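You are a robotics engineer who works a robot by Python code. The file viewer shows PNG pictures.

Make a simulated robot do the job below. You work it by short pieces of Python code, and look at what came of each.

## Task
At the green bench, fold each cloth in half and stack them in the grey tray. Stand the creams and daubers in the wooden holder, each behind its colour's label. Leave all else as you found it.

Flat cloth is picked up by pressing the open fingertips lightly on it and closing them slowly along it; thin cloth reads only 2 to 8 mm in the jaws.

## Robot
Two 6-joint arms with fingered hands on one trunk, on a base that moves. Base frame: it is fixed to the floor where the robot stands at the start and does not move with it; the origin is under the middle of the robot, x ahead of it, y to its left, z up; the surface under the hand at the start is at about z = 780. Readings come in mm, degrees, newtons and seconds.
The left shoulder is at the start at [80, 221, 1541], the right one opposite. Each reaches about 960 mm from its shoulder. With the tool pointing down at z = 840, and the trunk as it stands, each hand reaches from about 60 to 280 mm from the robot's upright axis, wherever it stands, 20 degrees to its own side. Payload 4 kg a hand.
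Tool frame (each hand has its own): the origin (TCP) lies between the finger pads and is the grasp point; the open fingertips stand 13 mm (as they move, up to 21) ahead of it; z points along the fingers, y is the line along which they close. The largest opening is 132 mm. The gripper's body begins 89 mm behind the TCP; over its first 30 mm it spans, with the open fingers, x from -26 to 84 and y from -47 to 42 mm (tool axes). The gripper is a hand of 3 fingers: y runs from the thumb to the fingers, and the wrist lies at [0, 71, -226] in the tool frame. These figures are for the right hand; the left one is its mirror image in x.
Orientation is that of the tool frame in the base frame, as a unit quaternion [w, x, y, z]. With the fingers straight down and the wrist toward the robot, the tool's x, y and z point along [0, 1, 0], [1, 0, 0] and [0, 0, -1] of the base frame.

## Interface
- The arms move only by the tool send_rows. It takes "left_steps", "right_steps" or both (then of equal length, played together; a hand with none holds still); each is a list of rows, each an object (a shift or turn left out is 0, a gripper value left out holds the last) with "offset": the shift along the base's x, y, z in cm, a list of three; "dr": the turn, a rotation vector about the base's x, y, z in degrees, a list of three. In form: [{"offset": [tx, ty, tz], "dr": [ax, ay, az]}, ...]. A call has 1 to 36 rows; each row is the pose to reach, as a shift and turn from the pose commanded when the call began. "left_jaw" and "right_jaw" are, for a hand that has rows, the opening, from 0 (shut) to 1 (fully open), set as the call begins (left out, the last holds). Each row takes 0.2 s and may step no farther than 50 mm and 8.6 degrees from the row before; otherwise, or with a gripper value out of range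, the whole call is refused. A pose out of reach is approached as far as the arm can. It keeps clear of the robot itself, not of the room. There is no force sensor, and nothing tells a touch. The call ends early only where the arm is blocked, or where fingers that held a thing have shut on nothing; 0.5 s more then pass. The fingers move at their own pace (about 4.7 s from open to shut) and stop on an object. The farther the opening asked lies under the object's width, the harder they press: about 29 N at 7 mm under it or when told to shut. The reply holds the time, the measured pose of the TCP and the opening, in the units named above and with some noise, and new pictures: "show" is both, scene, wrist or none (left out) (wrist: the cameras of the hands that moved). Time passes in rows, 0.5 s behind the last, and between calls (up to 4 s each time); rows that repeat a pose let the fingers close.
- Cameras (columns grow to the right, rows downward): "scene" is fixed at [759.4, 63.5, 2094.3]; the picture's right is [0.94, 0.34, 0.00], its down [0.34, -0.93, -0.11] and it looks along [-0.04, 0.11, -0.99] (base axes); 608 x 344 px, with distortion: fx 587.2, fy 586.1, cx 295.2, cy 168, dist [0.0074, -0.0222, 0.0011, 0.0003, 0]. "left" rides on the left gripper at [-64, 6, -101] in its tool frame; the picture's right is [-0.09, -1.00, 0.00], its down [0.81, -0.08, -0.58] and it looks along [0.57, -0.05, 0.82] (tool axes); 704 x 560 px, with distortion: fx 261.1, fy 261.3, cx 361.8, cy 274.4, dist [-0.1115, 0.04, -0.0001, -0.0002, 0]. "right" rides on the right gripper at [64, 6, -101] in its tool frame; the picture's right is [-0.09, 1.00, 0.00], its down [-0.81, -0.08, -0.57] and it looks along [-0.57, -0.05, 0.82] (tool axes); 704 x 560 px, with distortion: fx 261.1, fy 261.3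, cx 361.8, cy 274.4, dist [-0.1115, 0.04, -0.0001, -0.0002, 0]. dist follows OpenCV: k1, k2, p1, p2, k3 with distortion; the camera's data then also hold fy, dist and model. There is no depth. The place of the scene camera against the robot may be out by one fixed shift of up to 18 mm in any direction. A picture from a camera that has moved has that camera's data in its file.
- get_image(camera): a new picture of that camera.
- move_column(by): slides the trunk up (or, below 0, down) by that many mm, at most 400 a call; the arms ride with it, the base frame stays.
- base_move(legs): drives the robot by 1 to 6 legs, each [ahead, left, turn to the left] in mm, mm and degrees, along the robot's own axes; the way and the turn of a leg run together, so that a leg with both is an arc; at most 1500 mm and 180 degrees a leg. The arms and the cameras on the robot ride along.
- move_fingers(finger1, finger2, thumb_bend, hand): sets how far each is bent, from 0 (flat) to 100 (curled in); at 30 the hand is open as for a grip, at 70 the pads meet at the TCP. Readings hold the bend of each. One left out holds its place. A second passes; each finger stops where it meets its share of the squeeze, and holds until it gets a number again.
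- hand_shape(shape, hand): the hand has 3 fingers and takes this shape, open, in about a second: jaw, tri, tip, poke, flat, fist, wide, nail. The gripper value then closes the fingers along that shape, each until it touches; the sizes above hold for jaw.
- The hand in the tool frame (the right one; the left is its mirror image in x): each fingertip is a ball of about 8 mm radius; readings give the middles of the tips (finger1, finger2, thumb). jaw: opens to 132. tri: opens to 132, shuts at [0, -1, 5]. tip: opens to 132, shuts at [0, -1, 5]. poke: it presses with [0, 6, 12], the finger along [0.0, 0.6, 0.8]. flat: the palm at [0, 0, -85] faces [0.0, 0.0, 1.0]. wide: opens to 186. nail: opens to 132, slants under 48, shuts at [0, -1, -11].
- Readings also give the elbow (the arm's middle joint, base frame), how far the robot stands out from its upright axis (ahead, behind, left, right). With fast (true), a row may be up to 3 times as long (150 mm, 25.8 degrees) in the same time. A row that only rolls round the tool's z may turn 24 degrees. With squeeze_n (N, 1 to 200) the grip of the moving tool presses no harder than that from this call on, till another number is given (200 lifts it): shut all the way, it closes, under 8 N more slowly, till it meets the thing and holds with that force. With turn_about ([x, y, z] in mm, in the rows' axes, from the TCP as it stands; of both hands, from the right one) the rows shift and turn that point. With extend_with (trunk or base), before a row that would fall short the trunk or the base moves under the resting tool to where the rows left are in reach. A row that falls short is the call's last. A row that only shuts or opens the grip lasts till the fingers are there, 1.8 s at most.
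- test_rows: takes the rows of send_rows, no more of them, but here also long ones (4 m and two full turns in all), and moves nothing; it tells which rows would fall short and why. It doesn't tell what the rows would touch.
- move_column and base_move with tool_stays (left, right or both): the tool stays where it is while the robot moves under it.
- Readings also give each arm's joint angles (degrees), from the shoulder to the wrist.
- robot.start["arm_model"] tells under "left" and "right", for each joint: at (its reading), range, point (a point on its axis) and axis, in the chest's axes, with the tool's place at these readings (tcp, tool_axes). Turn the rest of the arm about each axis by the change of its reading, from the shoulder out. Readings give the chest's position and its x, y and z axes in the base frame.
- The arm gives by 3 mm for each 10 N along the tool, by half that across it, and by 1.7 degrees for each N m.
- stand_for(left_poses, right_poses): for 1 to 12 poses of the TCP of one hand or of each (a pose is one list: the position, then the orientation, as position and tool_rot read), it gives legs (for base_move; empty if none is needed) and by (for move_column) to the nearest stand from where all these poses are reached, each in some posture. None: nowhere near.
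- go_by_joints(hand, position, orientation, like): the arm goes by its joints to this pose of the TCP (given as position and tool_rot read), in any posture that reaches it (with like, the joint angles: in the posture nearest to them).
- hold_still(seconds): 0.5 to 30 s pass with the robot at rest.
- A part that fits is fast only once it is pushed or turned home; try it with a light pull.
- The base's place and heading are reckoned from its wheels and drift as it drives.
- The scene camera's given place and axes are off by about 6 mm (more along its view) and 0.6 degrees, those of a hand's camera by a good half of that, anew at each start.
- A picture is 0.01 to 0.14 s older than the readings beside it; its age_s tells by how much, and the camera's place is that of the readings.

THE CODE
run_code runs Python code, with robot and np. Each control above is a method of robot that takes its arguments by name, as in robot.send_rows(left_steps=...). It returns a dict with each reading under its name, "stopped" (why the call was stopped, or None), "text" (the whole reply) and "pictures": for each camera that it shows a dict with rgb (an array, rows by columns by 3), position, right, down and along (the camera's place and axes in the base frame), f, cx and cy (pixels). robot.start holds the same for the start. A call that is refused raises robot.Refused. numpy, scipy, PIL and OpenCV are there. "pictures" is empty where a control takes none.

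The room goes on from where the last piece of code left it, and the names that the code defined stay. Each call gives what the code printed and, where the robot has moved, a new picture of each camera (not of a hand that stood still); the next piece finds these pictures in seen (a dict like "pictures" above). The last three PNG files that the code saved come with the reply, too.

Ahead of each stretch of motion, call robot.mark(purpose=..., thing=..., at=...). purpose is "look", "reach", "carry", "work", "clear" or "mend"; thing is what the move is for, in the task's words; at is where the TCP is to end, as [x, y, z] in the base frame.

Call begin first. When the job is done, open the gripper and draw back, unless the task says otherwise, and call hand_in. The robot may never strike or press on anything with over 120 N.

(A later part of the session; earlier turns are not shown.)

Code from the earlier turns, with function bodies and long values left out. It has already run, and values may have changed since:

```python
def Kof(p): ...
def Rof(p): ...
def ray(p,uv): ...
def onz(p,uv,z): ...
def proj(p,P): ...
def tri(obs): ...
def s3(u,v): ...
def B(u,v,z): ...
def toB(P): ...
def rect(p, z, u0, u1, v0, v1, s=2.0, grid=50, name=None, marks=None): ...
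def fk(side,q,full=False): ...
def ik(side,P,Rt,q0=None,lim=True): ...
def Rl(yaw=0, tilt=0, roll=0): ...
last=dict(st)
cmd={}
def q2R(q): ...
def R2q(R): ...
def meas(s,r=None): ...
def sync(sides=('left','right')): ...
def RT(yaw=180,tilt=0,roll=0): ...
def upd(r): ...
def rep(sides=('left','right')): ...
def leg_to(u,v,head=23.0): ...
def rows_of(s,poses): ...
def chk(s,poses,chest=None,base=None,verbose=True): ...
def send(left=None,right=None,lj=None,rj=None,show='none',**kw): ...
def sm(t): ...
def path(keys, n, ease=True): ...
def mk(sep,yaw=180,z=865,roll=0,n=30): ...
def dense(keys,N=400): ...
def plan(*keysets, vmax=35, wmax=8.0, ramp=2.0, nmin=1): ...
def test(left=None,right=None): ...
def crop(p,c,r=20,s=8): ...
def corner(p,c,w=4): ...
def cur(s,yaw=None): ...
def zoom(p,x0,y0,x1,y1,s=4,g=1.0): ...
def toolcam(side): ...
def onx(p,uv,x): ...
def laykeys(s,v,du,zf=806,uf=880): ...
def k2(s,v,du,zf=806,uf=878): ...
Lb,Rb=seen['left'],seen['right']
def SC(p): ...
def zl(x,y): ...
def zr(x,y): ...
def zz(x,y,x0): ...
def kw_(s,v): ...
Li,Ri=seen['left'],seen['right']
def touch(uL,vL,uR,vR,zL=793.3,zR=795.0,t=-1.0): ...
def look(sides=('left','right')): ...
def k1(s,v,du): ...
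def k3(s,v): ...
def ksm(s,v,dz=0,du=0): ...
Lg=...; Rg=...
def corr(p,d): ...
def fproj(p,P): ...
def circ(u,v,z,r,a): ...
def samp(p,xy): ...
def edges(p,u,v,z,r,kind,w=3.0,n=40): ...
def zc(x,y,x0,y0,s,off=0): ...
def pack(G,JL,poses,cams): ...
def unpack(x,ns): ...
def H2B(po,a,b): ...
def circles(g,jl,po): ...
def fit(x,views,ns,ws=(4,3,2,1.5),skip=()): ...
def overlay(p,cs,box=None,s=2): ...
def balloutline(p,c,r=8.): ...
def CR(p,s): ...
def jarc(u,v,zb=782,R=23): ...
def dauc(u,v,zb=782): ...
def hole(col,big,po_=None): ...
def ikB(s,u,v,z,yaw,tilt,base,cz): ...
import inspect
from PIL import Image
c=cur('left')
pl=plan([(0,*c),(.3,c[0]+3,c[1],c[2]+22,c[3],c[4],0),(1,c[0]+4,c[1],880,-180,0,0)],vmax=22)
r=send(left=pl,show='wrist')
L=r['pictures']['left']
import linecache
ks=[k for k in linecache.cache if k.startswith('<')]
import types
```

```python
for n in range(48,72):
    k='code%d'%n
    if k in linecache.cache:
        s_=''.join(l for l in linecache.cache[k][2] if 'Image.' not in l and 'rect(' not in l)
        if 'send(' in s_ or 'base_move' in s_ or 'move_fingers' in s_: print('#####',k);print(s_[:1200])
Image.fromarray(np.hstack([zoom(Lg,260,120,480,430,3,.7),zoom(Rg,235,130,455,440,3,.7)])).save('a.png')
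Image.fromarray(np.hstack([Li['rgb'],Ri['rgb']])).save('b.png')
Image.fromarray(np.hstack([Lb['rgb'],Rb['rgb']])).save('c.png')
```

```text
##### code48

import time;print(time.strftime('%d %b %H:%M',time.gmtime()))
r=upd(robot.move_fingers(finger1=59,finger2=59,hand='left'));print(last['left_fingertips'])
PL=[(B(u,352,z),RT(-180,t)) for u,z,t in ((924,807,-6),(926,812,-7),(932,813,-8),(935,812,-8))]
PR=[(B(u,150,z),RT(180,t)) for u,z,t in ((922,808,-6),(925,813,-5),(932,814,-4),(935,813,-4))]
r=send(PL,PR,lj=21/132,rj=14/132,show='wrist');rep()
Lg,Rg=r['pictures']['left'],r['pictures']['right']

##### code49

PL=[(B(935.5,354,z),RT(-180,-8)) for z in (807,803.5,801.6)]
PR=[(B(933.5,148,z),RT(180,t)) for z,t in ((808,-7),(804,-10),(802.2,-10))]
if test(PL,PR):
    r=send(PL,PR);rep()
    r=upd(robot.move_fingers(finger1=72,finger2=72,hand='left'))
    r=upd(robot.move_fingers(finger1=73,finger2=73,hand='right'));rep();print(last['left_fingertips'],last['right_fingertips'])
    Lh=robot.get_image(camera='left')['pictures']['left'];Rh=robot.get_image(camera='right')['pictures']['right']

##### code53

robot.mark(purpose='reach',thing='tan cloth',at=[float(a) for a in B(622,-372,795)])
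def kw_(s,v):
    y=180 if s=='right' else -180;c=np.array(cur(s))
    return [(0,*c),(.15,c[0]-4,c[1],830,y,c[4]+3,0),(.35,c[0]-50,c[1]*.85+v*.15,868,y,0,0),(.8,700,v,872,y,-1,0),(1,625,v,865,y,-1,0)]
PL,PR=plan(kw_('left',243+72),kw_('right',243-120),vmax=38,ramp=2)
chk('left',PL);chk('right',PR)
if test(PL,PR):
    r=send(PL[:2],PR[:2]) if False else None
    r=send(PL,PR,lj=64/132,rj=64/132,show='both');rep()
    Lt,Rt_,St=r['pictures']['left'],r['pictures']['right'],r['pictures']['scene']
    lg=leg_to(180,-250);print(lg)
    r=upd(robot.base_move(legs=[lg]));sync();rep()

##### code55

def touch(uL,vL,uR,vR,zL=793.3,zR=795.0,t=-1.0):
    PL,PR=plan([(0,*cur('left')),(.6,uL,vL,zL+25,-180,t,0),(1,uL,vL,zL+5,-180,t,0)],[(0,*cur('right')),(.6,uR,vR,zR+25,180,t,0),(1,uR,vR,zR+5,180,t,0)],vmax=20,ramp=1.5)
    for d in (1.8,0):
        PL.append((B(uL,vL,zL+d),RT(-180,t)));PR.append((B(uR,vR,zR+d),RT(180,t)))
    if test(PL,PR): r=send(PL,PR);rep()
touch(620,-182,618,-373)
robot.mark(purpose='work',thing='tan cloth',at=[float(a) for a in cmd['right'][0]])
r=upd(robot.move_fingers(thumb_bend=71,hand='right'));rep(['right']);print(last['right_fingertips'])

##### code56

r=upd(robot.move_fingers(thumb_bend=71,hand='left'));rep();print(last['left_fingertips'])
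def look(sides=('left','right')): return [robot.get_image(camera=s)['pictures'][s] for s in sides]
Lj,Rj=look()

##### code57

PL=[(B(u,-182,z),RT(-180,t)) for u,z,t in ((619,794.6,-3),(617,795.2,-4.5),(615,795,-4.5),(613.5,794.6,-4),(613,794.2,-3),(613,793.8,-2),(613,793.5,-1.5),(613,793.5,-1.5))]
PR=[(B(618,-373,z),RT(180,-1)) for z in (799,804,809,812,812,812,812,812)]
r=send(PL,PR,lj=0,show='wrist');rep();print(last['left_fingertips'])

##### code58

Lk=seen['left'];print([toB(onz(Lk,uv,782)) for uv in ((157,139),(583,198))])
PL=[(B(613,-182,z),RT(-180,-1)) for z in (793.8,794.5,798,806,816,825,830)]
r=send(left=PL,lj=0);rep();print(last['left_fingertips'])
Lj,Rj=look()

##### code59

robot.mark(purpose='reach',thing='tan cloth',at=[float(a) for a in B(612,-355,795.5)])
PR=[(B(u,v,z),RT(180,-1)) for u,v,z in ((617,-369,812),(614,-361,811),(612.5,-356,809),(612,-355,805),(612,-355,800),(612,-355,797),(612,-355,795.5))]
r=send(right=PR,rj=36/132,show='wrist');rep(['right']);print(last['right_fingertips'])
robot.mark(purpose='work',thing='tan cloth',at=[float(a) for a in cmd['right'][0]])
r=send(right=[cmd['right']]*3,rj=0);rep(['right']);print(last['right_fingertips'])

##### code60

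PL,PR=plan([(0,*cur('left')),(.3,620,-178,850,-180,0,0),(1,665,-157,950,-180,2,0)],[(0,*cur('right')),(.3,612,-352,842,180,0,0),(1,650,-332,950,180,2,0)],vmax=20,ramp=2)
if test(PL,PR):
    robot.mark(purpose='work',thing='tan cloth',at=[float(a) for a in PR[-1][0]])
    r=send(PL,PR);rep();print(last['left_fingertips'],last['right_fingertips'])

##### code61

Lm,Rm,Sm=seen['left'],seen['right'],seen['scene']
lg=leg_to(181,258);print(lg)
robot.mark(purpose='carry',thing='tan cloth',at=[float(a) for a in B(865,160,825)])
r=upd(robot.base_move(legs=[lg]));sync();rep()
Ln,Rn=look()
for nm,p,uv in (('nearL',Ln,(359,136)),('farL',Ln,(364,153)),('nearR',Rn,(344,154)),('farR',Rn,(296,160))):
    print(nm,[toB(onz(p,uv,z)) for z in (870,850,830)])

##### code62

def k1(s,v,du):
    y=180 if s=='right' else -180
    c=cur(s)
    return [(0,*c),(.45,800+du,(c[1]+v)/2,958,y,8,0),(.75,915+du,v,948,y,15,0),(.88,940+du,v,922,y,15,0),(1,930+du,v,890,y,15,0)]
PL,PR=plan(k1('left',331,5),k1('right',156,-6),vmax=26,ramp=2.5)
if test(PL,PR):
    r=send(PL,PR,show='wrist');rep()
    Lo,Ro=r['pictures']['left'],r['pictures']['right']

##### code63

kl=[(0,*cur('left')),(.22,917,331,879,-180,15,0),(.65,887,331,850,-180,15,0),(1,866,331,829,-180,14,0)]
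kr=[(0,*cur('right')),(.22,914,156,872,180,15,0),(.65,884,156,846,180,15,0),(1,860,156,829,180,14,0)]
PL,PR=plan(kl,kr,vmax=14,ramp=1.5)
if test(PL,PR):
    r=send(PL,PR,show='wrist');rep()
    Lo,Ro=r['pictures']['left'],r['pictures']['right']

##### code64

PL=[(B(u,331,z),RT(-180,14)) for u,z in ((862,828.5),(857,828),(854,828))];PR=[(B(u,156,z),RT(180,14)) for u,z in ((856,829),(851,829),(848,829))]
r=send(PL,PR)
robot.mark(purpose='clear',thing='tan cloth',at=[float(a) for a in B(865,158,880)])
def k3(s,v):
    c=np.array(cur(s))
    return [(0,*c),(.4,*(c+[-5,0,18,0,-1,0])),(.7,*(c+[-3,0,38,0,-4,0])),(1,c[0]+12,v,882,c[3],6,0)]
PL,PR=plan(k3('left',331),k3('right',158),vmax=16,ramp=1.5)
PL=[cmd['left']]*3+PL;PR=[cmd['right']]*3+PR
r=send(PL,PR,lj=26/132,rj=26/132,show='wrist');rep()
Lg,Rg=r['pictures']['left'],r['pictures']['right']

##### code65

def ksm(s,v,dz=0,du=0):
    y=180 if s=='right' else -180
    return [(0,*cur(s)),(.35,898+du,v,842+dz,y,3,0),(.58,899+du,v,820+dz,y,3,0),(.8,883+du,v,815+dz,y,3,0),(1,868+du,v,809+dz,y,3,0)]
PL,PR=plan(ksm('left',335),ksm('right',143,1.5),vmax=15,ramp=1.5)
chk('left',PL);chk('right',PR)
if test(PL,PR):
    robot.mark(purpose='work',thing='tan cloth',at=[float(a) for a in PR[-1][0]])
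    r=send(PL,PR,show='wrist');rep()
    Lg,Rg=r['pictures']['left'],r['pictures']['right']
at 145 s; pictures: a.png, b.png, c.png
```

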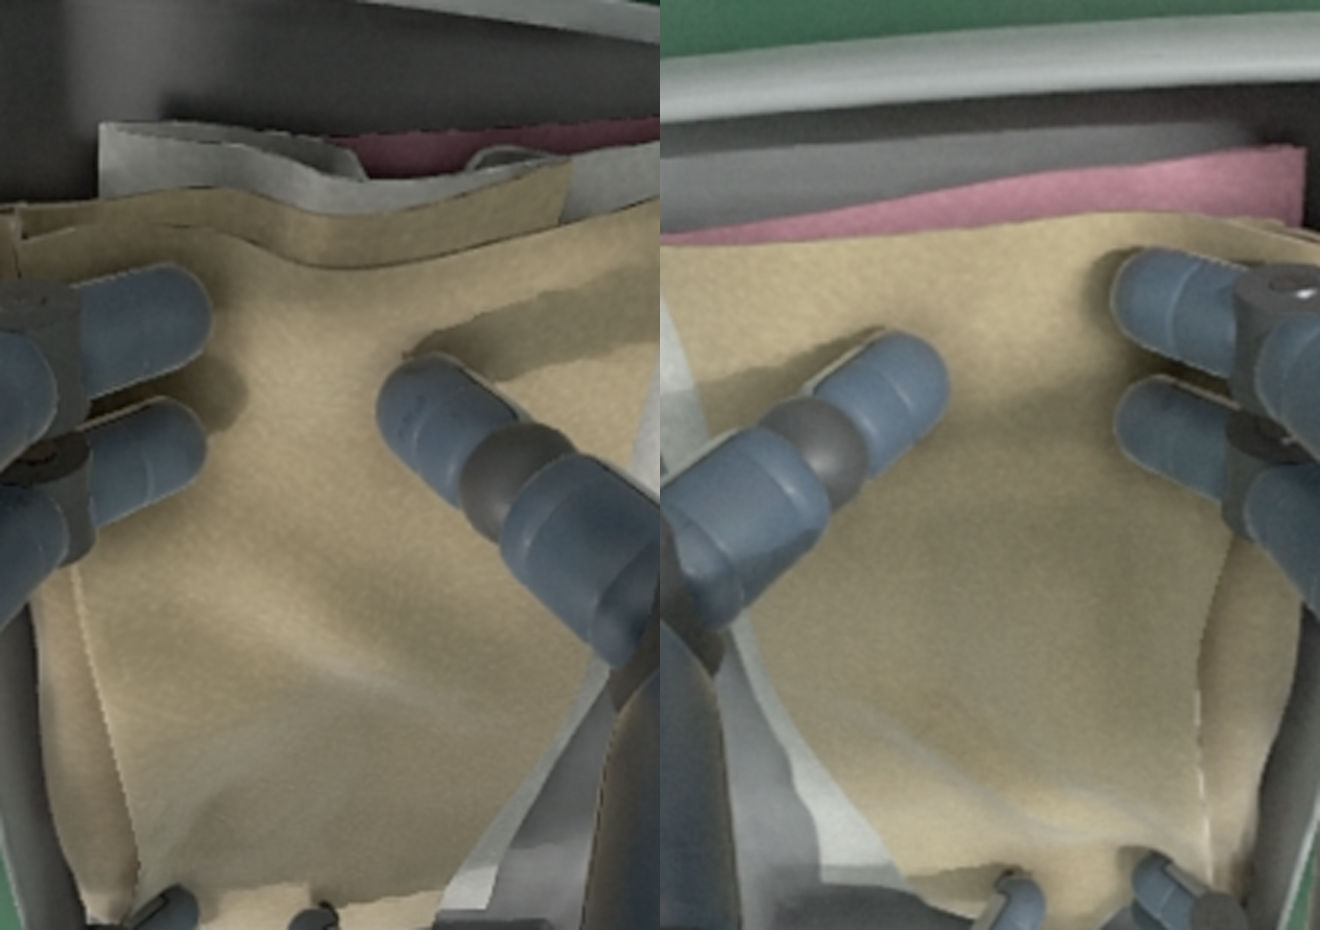

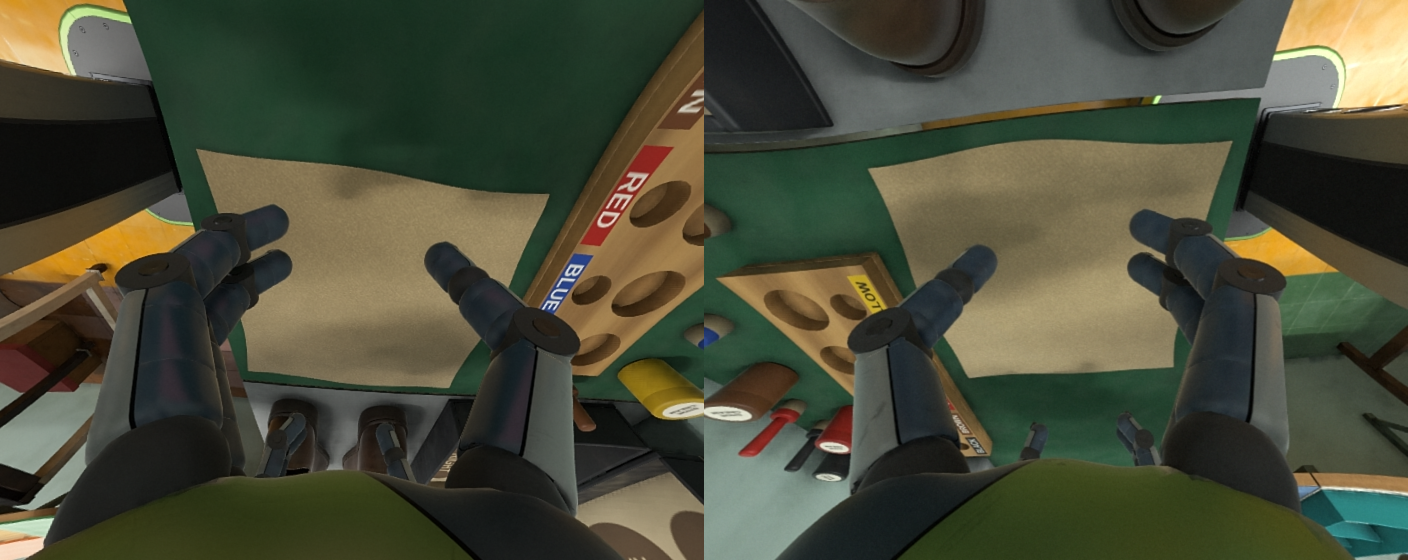

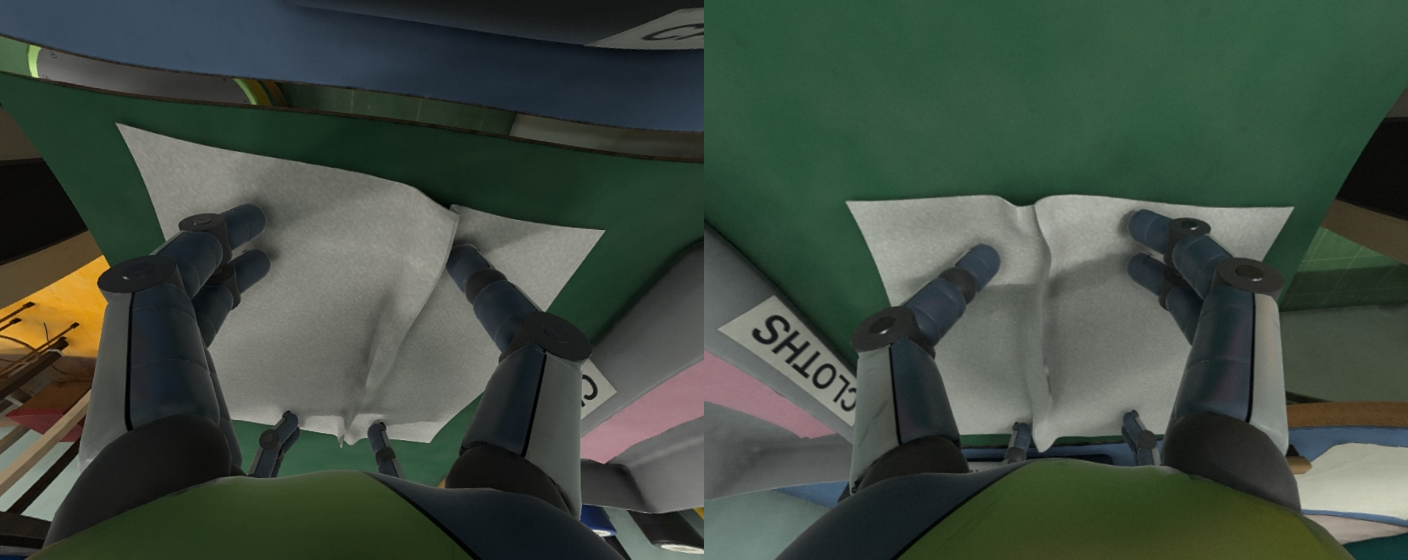

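```python
L,R=look()
Image.fromarray(R['rgb']).save('R.png')
Image.fromarray(np.hstack([zoom(L,400,220,620,420,3.5,.6),zoom(Lb,400,220,620,420,3.5,.6)])).save('a.png')
```

```text
at 145 s; pictures: R.png, a.png
```

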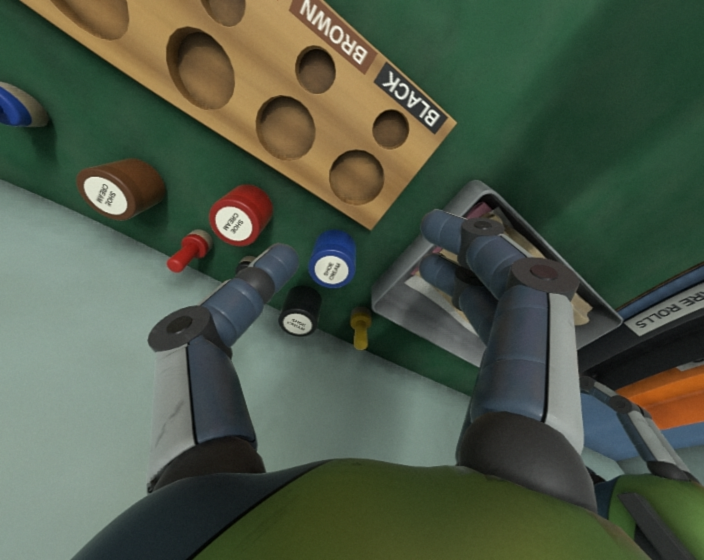

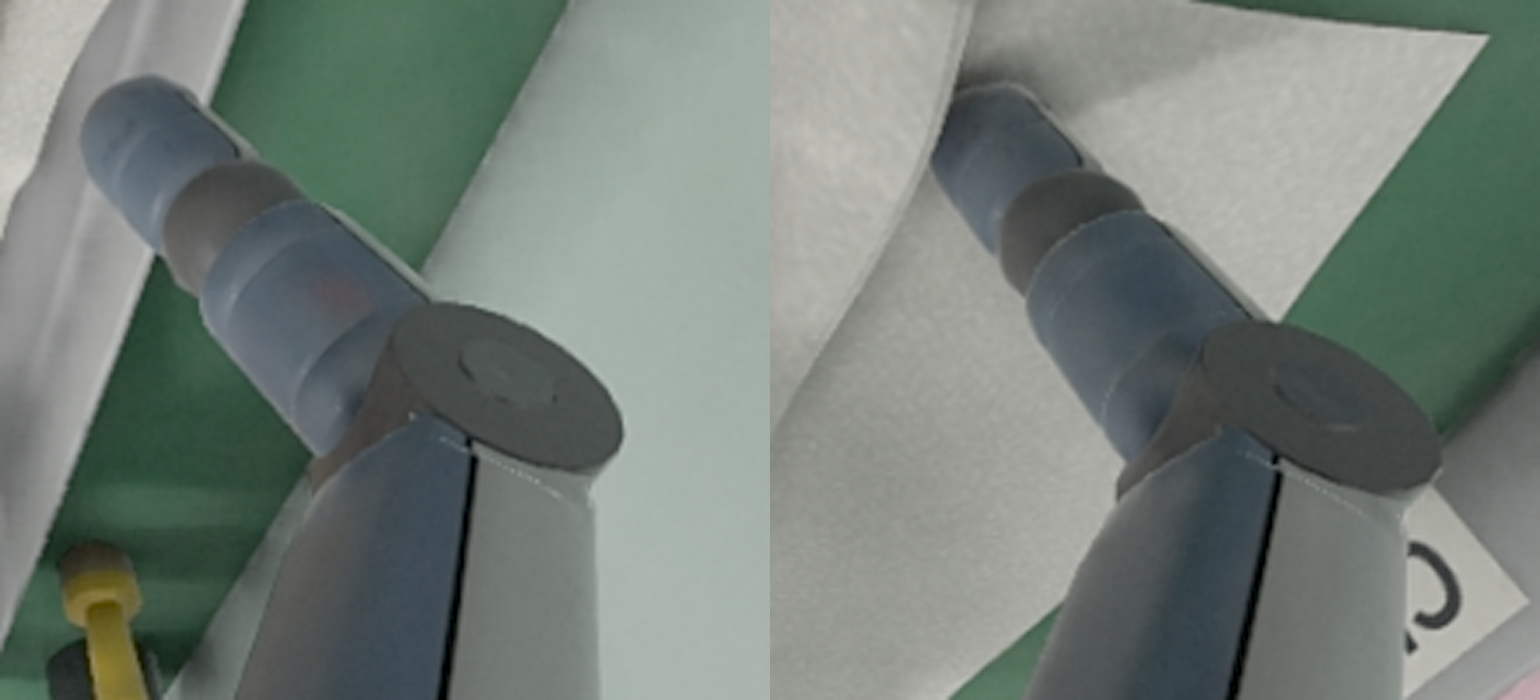

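```python
tc=toolcam('left')
for nm,pts in (('w61',((440.4,259,0),(466.7,285.9,0),(543.9,327.6,-12),(578,345,-12))),('w85',((463.9,260.4,0),(485.9,288.1,0),(556.7,331.6,-12),(591,352,-12)))):
    print(nm,[np.round(onx(tc,(a,b),x),1) for a,b,x in pts])
Lc=CR(L,'left')
print('cam',toB(Lc['position']))
def zz3(x,y): return (180+(x+.5)/3-.5,120+(y+.5)/3-.5)
for nm,xy,zs in (('lower corner',(815,209),(786,792,798)),('top corner',(685,155),(790,794,798)),('white fold',(268,100),(790,795,800)),('tan fold',(166,134),(790,795,800)),('tan top',(676,190),(794,798,802)),('tan bot',(598,157),(794,798)),('rim far',(880,250),(817,)),('rim far in',(866,250),(817,)),('fillet',(822,170),(785,790))):
    print(nm,[toB(onz(Lc,zz3(*xy),z)) for z in zs])
Image.fromarray(zoom(L,230,135,490,260,6,.7)).save('a.png')
```

```text
w61 [array([  0. , -40.4,  10.3]), array([  0. , -47.1, -11.2]), array([-12. , -56.9, -47.2]), array([-12. , -64.3, -53.8])]
w85 [array([  0. , -53.2,  10.9]), array([  0. , -56.1, -11.8]), array([-12. , -60.5, -48.7]), array([-12. , -66.8, -56.3])]
cam [914.  412.5 984.4]
lower corner [array([987.3, 360.7, 786. ]), array([985. , 362.3, 792. ]), array([982.8, 363.8, 798. ])]
top corner [array([950.7, 371.1, 790. ]), array([949.9, 372. , 794. ]), array([949.2, 372.8, 798. ])]
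white fold [array([851.1, 375.2, 790. ]), array([852.7, 376.2, 795. ]), array([854.3, 377.1, 800. ])]
tan fold [array([825.2, 365.8, 790. ]), array([827.5, 367. , 795. ]), array([829.8, 368.2, 800. ])]
tan top [array([949.3, 363.6, 794. ]), array([948.5, 364.6, 798. ]), array([947.8, 365.6, 802. ])]
tan bot [array([929.6, 369.4, 794. ]), array([929.2, 370.3, 798. ])]
rim far [array([993. , 361.5, 817. ])]
rim far in [array([989.9, 361.1, 817. ])]
fillet [array([986.8, 370.3, 785. ]), array([984.9, 371.4, 790. ])]
at 145 s; pictures: a.png
```

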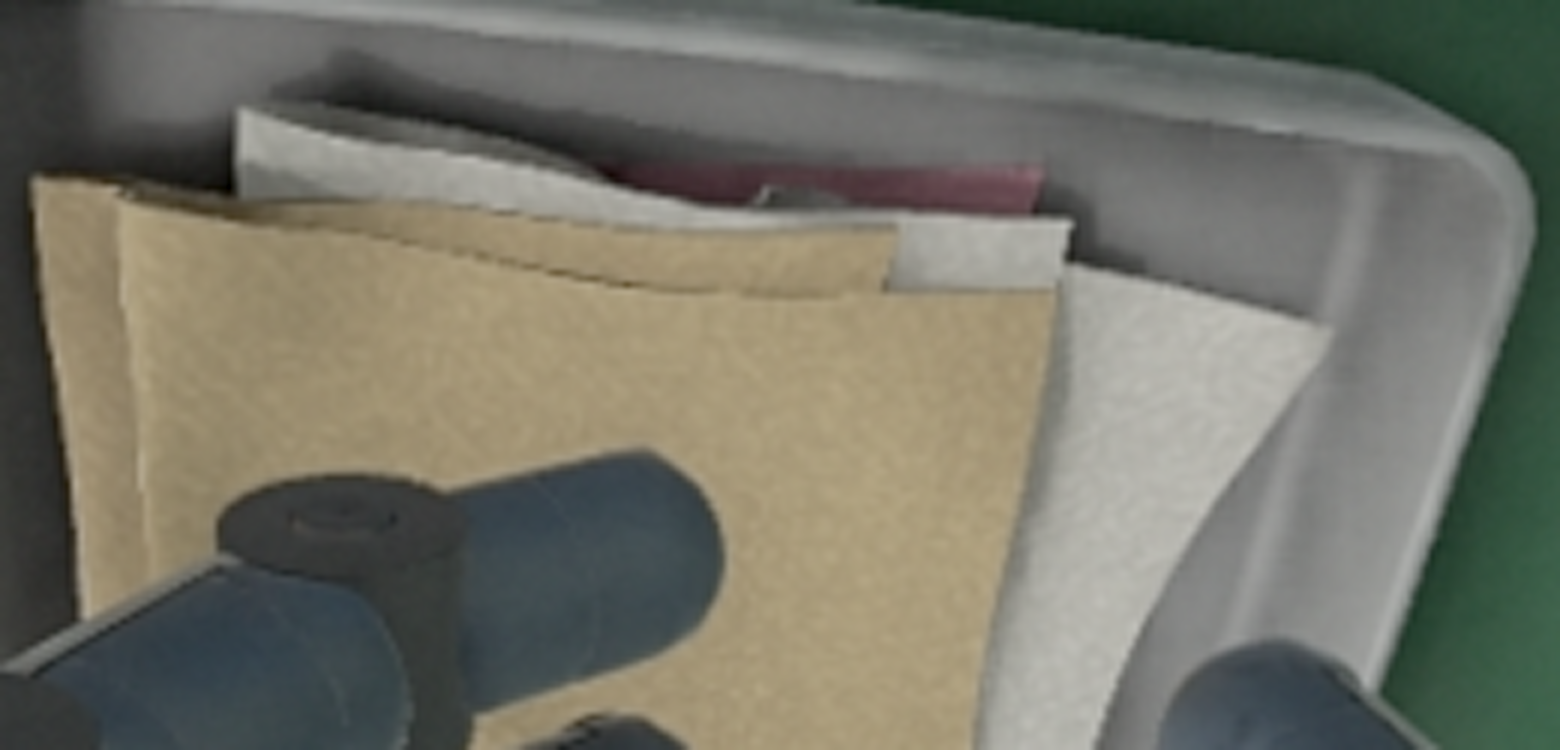

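```python
c=cur('left')
robot.mark(purpose='mend',thing='white cloth: slide its lower corner back under the upper one',at=[float(x) for x in B(915,353,801.3)])
pl=plan([(0,*c),(.6,915,353,835,-180,-3,0),(1,915,353,807,-180,-3.5,0)],vmax=11,ramp=1.5)
pl+=[(B(915,353,z),RT(-180,-3.5)) for z in (803.5,801.4)]
chk('left',pl)
if test(left=pl):
    r=send(left=pl,lj=98/132,show='wrist');rep(('left',));print(last['left_fingertips'])
    L=r['pictures']['left']
    Image.fromarray(zoom(L,140,160,540,470,3,.8)).save('Lz.png')
```

```text
left n 11 maxstep 9.5 0.8 ikerr 0.0 qmin [ -12.5   38.5   45.8   -8.8  -62.5 -166.7] qmax [ -12.2   41.3   62.8   -8.3  -51.5 -164.9] end [ -12.2   41.3   45.8   -8.8  -51.5 -164.9]
t 147.9 stopped None base [175.6 263.2] 23.2 chest z 1342.4
  left [915.1 352.5 802.7] err [ 0.1 -0.5  1.3] rot err [ 0.2 -0.2  0.2] w 98.3 bend [41.0, 40.0, 40.0] q [ -12.5   40.1   48.6   -9.3  -52.8 -164.6]
[[-12.0, 56.4, 6.5], [11.3, 58.9, 5.2], [-0.4, -57.8, 3.9]]
at 148 s; pictures: scene, left, Lz.png
```

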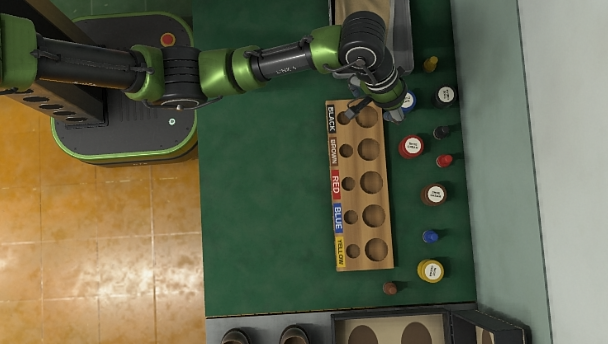

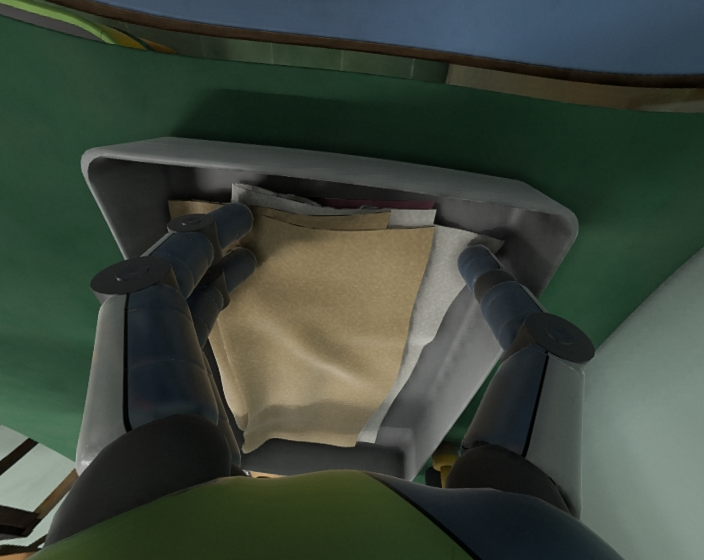

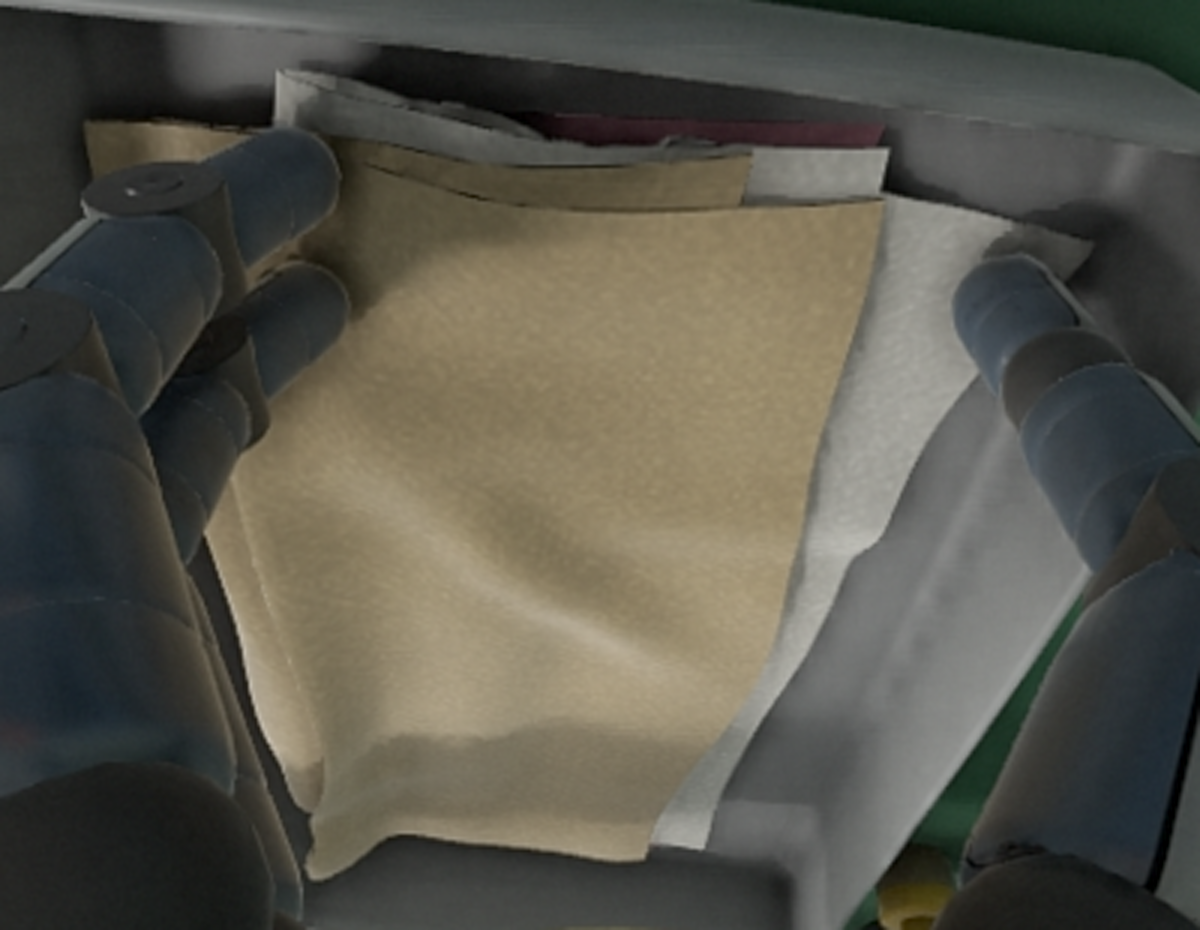

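```python
upd(robot.move_fingers(thumb_bend=52,hand='left'));rep(('left',));print(last['left_fingertips'])
L,=look(('left',))
Image.fromarray(zoom(L,140,160,540,470,3,.8)).save('Lz.png')
```

```text
t 148.7 stopped None base [175.6 263.2] 23.2 chest z 1342.4
  left [915.1 352.1 802.1] err [ 0.1 -0.9  0.7] rot err [0.2 0.1 0.1] w 81.9 bend [41.0, 40.0, 51.0] q [ -12.5   40.5   47.9   -9.3  -52.7 -164.6]
[[-12.6, 57.5, 5.6], [11.3, 58.9, 5.2], [-0.5, -40.6, 4.3]]
at 149 s; pictures: scene, left, Lz.png
```

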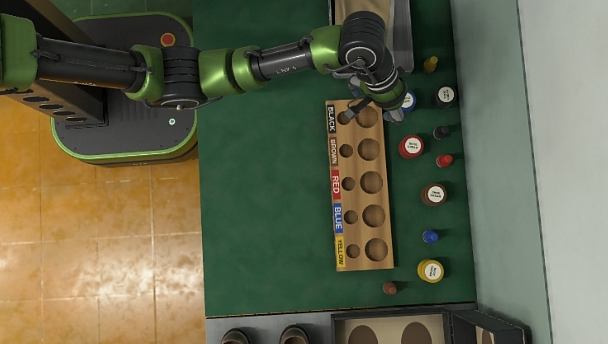

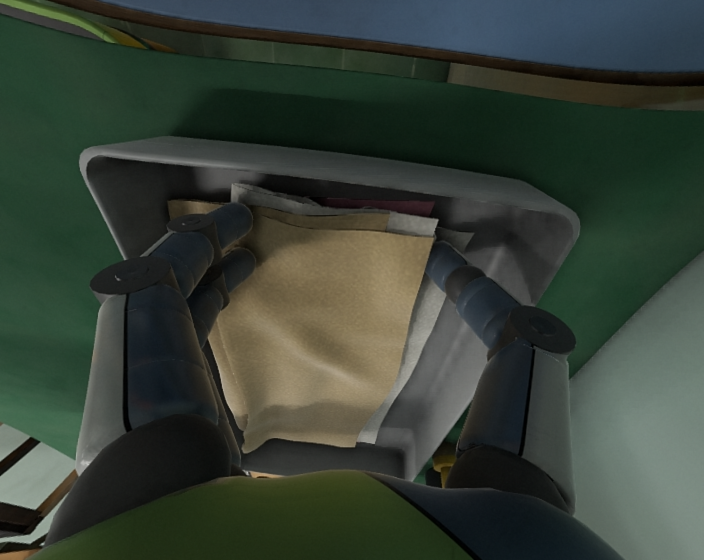

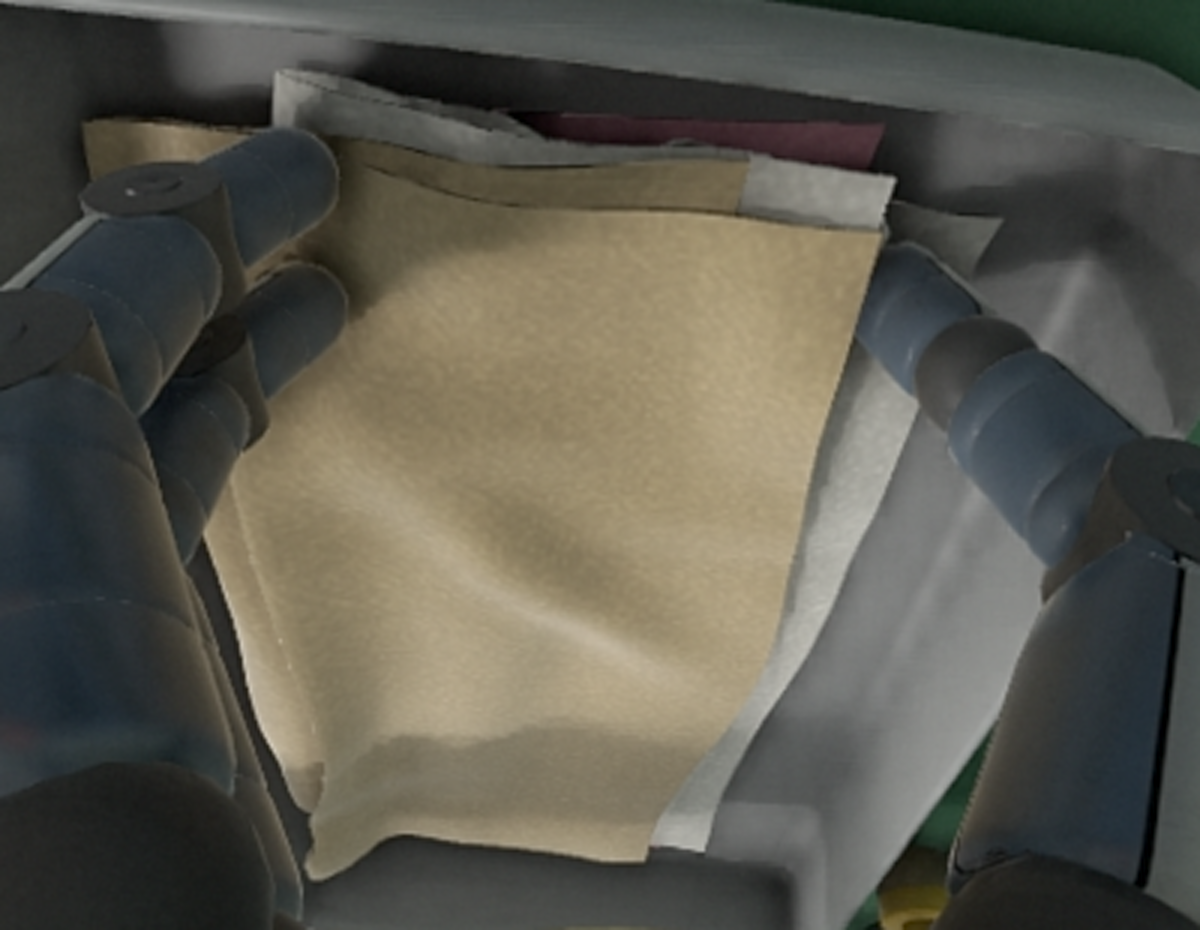

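```python
Image.fromarray(zoom(L,320,185,490,300,9,.6)).save('Lz.png')
Lc=CR(L,'left')
def z4(x,y): return (140+(x+.5)/3-.5,160+(y+.5)/3-.5)
for nm,xy,zs in (('lower corner',(1002,219),(786,792)),('top corner',(895,176),(795,800,805,810)),('pink',(884,124),(787,790))):
    print(nm,[toB(onz(Lc,z4(*xy),z)) for z in zs])
```

```text
lower corner [array([970.9, 362.9, 786. ]), array([968.2, 365.4, 792. ])]
top corner [array([948.8, 371.3, 795. ]), array([947.4, 373.2, 800. ]), array([946. , 375.1, 805. ]), array([944.6, 377. , 810. ])]
pink [array([947.3, 376.4, 787. ]), array([946.5, 377.4, 790. ])]
at 149 s; pictures: Lz.png
```

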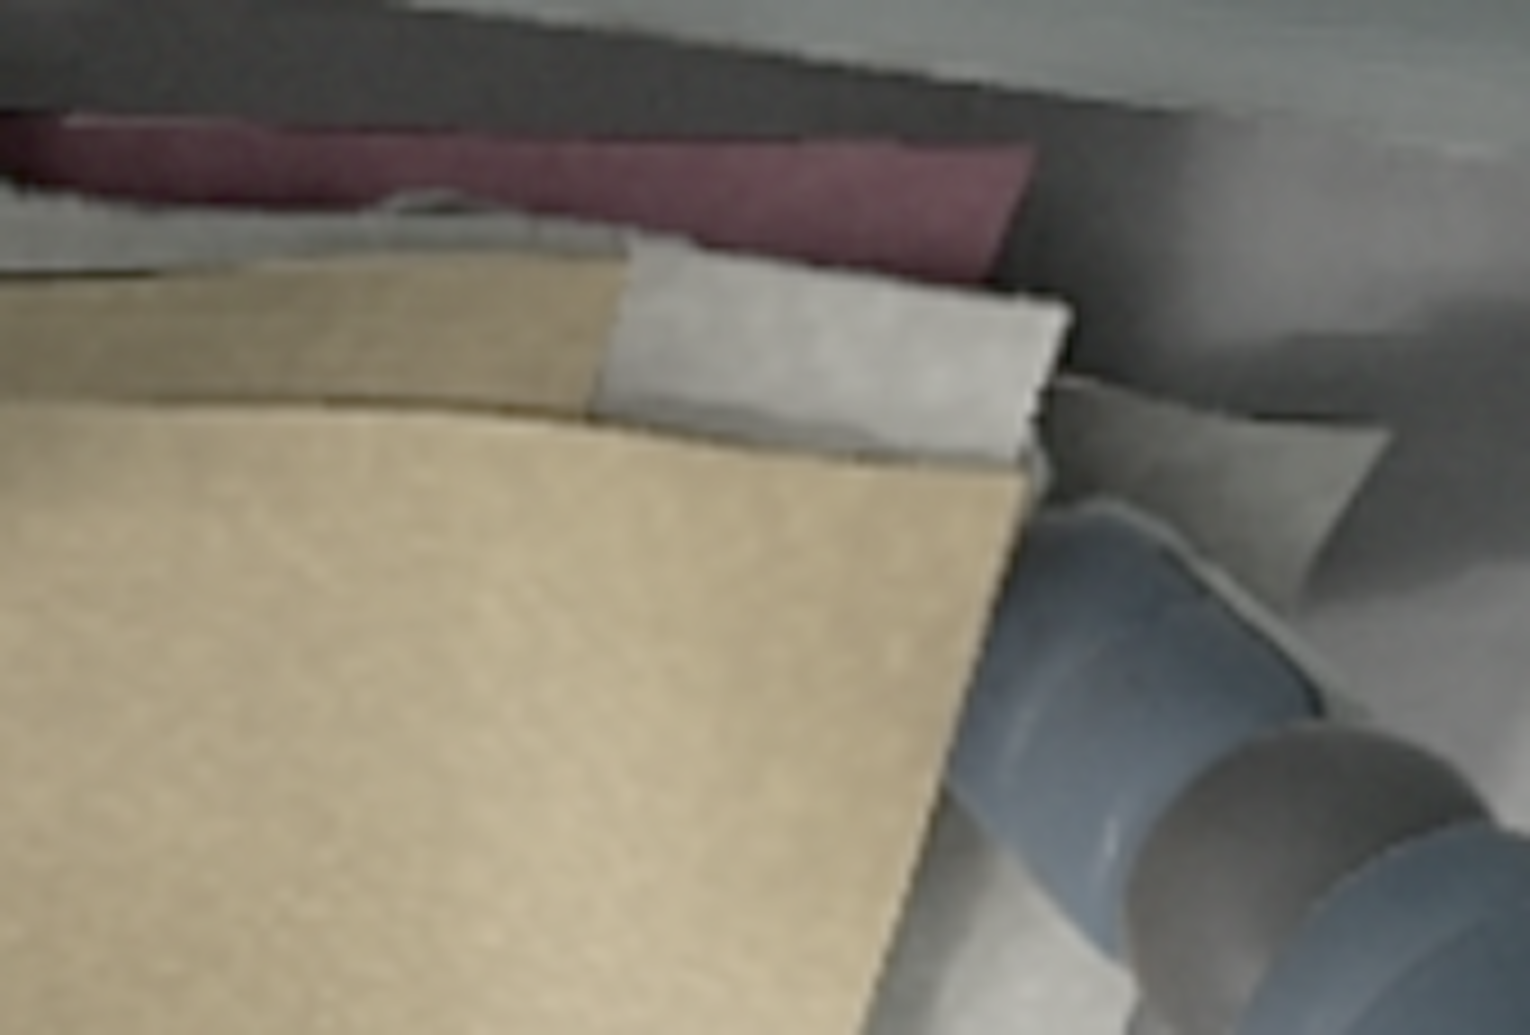

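```python
upd(robot.move_fingers(thumb_bend=60,hand='left'));rep(('left',));print(last['left_fingertips'])
L,=look(('left',))
Image.fromarray(zoom(L,220,170,500,330,5.5,.65)).save('Lz.png')
```

```text
t 149.6 stopped None base [175.6 263.2] 23.2 chest z 1342.4
  left [915.2 352.1 802.3] err [ 0.2 -0.9  0.9] rot err [0.2 0.1 0.1] w 68.2 bend [41.0, 40.0, 60.0] q [ -12.5   40.5   47.9   -9.2  -52.8 -164.6]
[[-12.6, 57.5, 5.6], [11.3, 58.9, 5.2], [0.4, -25.9, 4.2]]
at 150 s; pictures: scene, left, Lz.png
```

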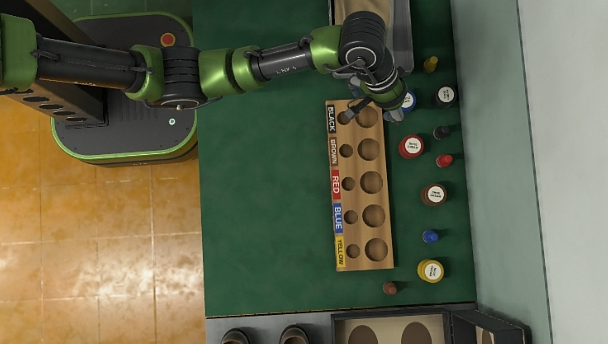

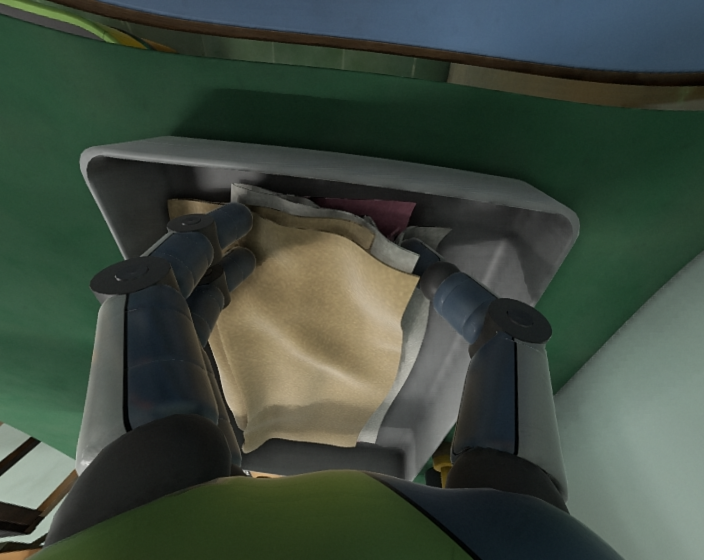

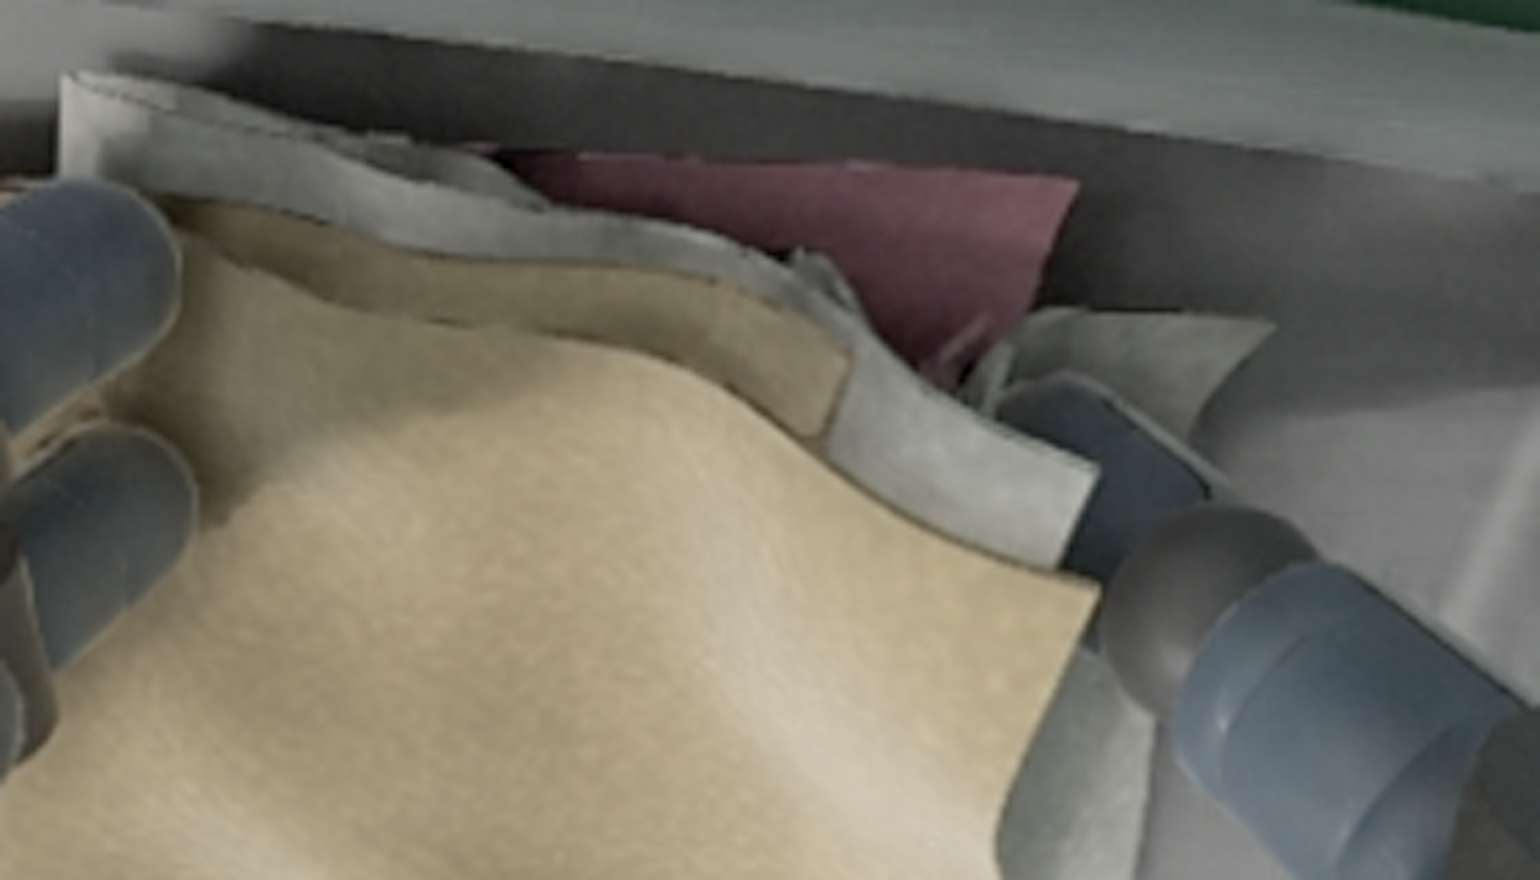

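```python
c=cur('left')
robot.mark(purpose='clear',thing='stack of cloths in the grey tray',at=[float(x) for x in B(925,353,880)])
pl=[(B(u,353,z),RT(-180,t)) for u,z,t in ((915,804,-2.5),(917,808,-2),(922,814,-2),(927,824,-1.5),(929,840,-1),(928,860,0),(926,874,0),(925,880,0))]
chk('left',pl)
r=send(left=pl,show='wrist');rep(('left',))
L=r['pictures']['left']
Image.fromarray(zoom(L,180,120,540,440,3,.8)).save('Lz.png')
rect(CR(L,'left'),792,790,1010,80,420,3,grid=20,name='Lr.png');
```

```text
left n 8 maxstep 20.0 1.0 ikerr 0.0 qmin [ -12.3   39.7   47.9   -9.2  -61.7 -166.8] qmax [ -12.1   41.6   61.1   -8.5  -51.7 -164.9] end [ -12.2   39.7   61.1   -8.5  -61.7 -166.8]
t 151.7 stopped None base [175.6 263.2] 23.2 chest z 1342.4
  left [924.3 352.2 880.3] err [-0.7 -0.8  0.3] rot err [-0.1  0.1  0.1] w 68.2 bend [41.0, 40.0, 60.0] q [ -12.5   39.    63.    -8.7  -62.8 -166.6]
at 152 s; pictures: scene, left, Lz.png, Lr.png
```

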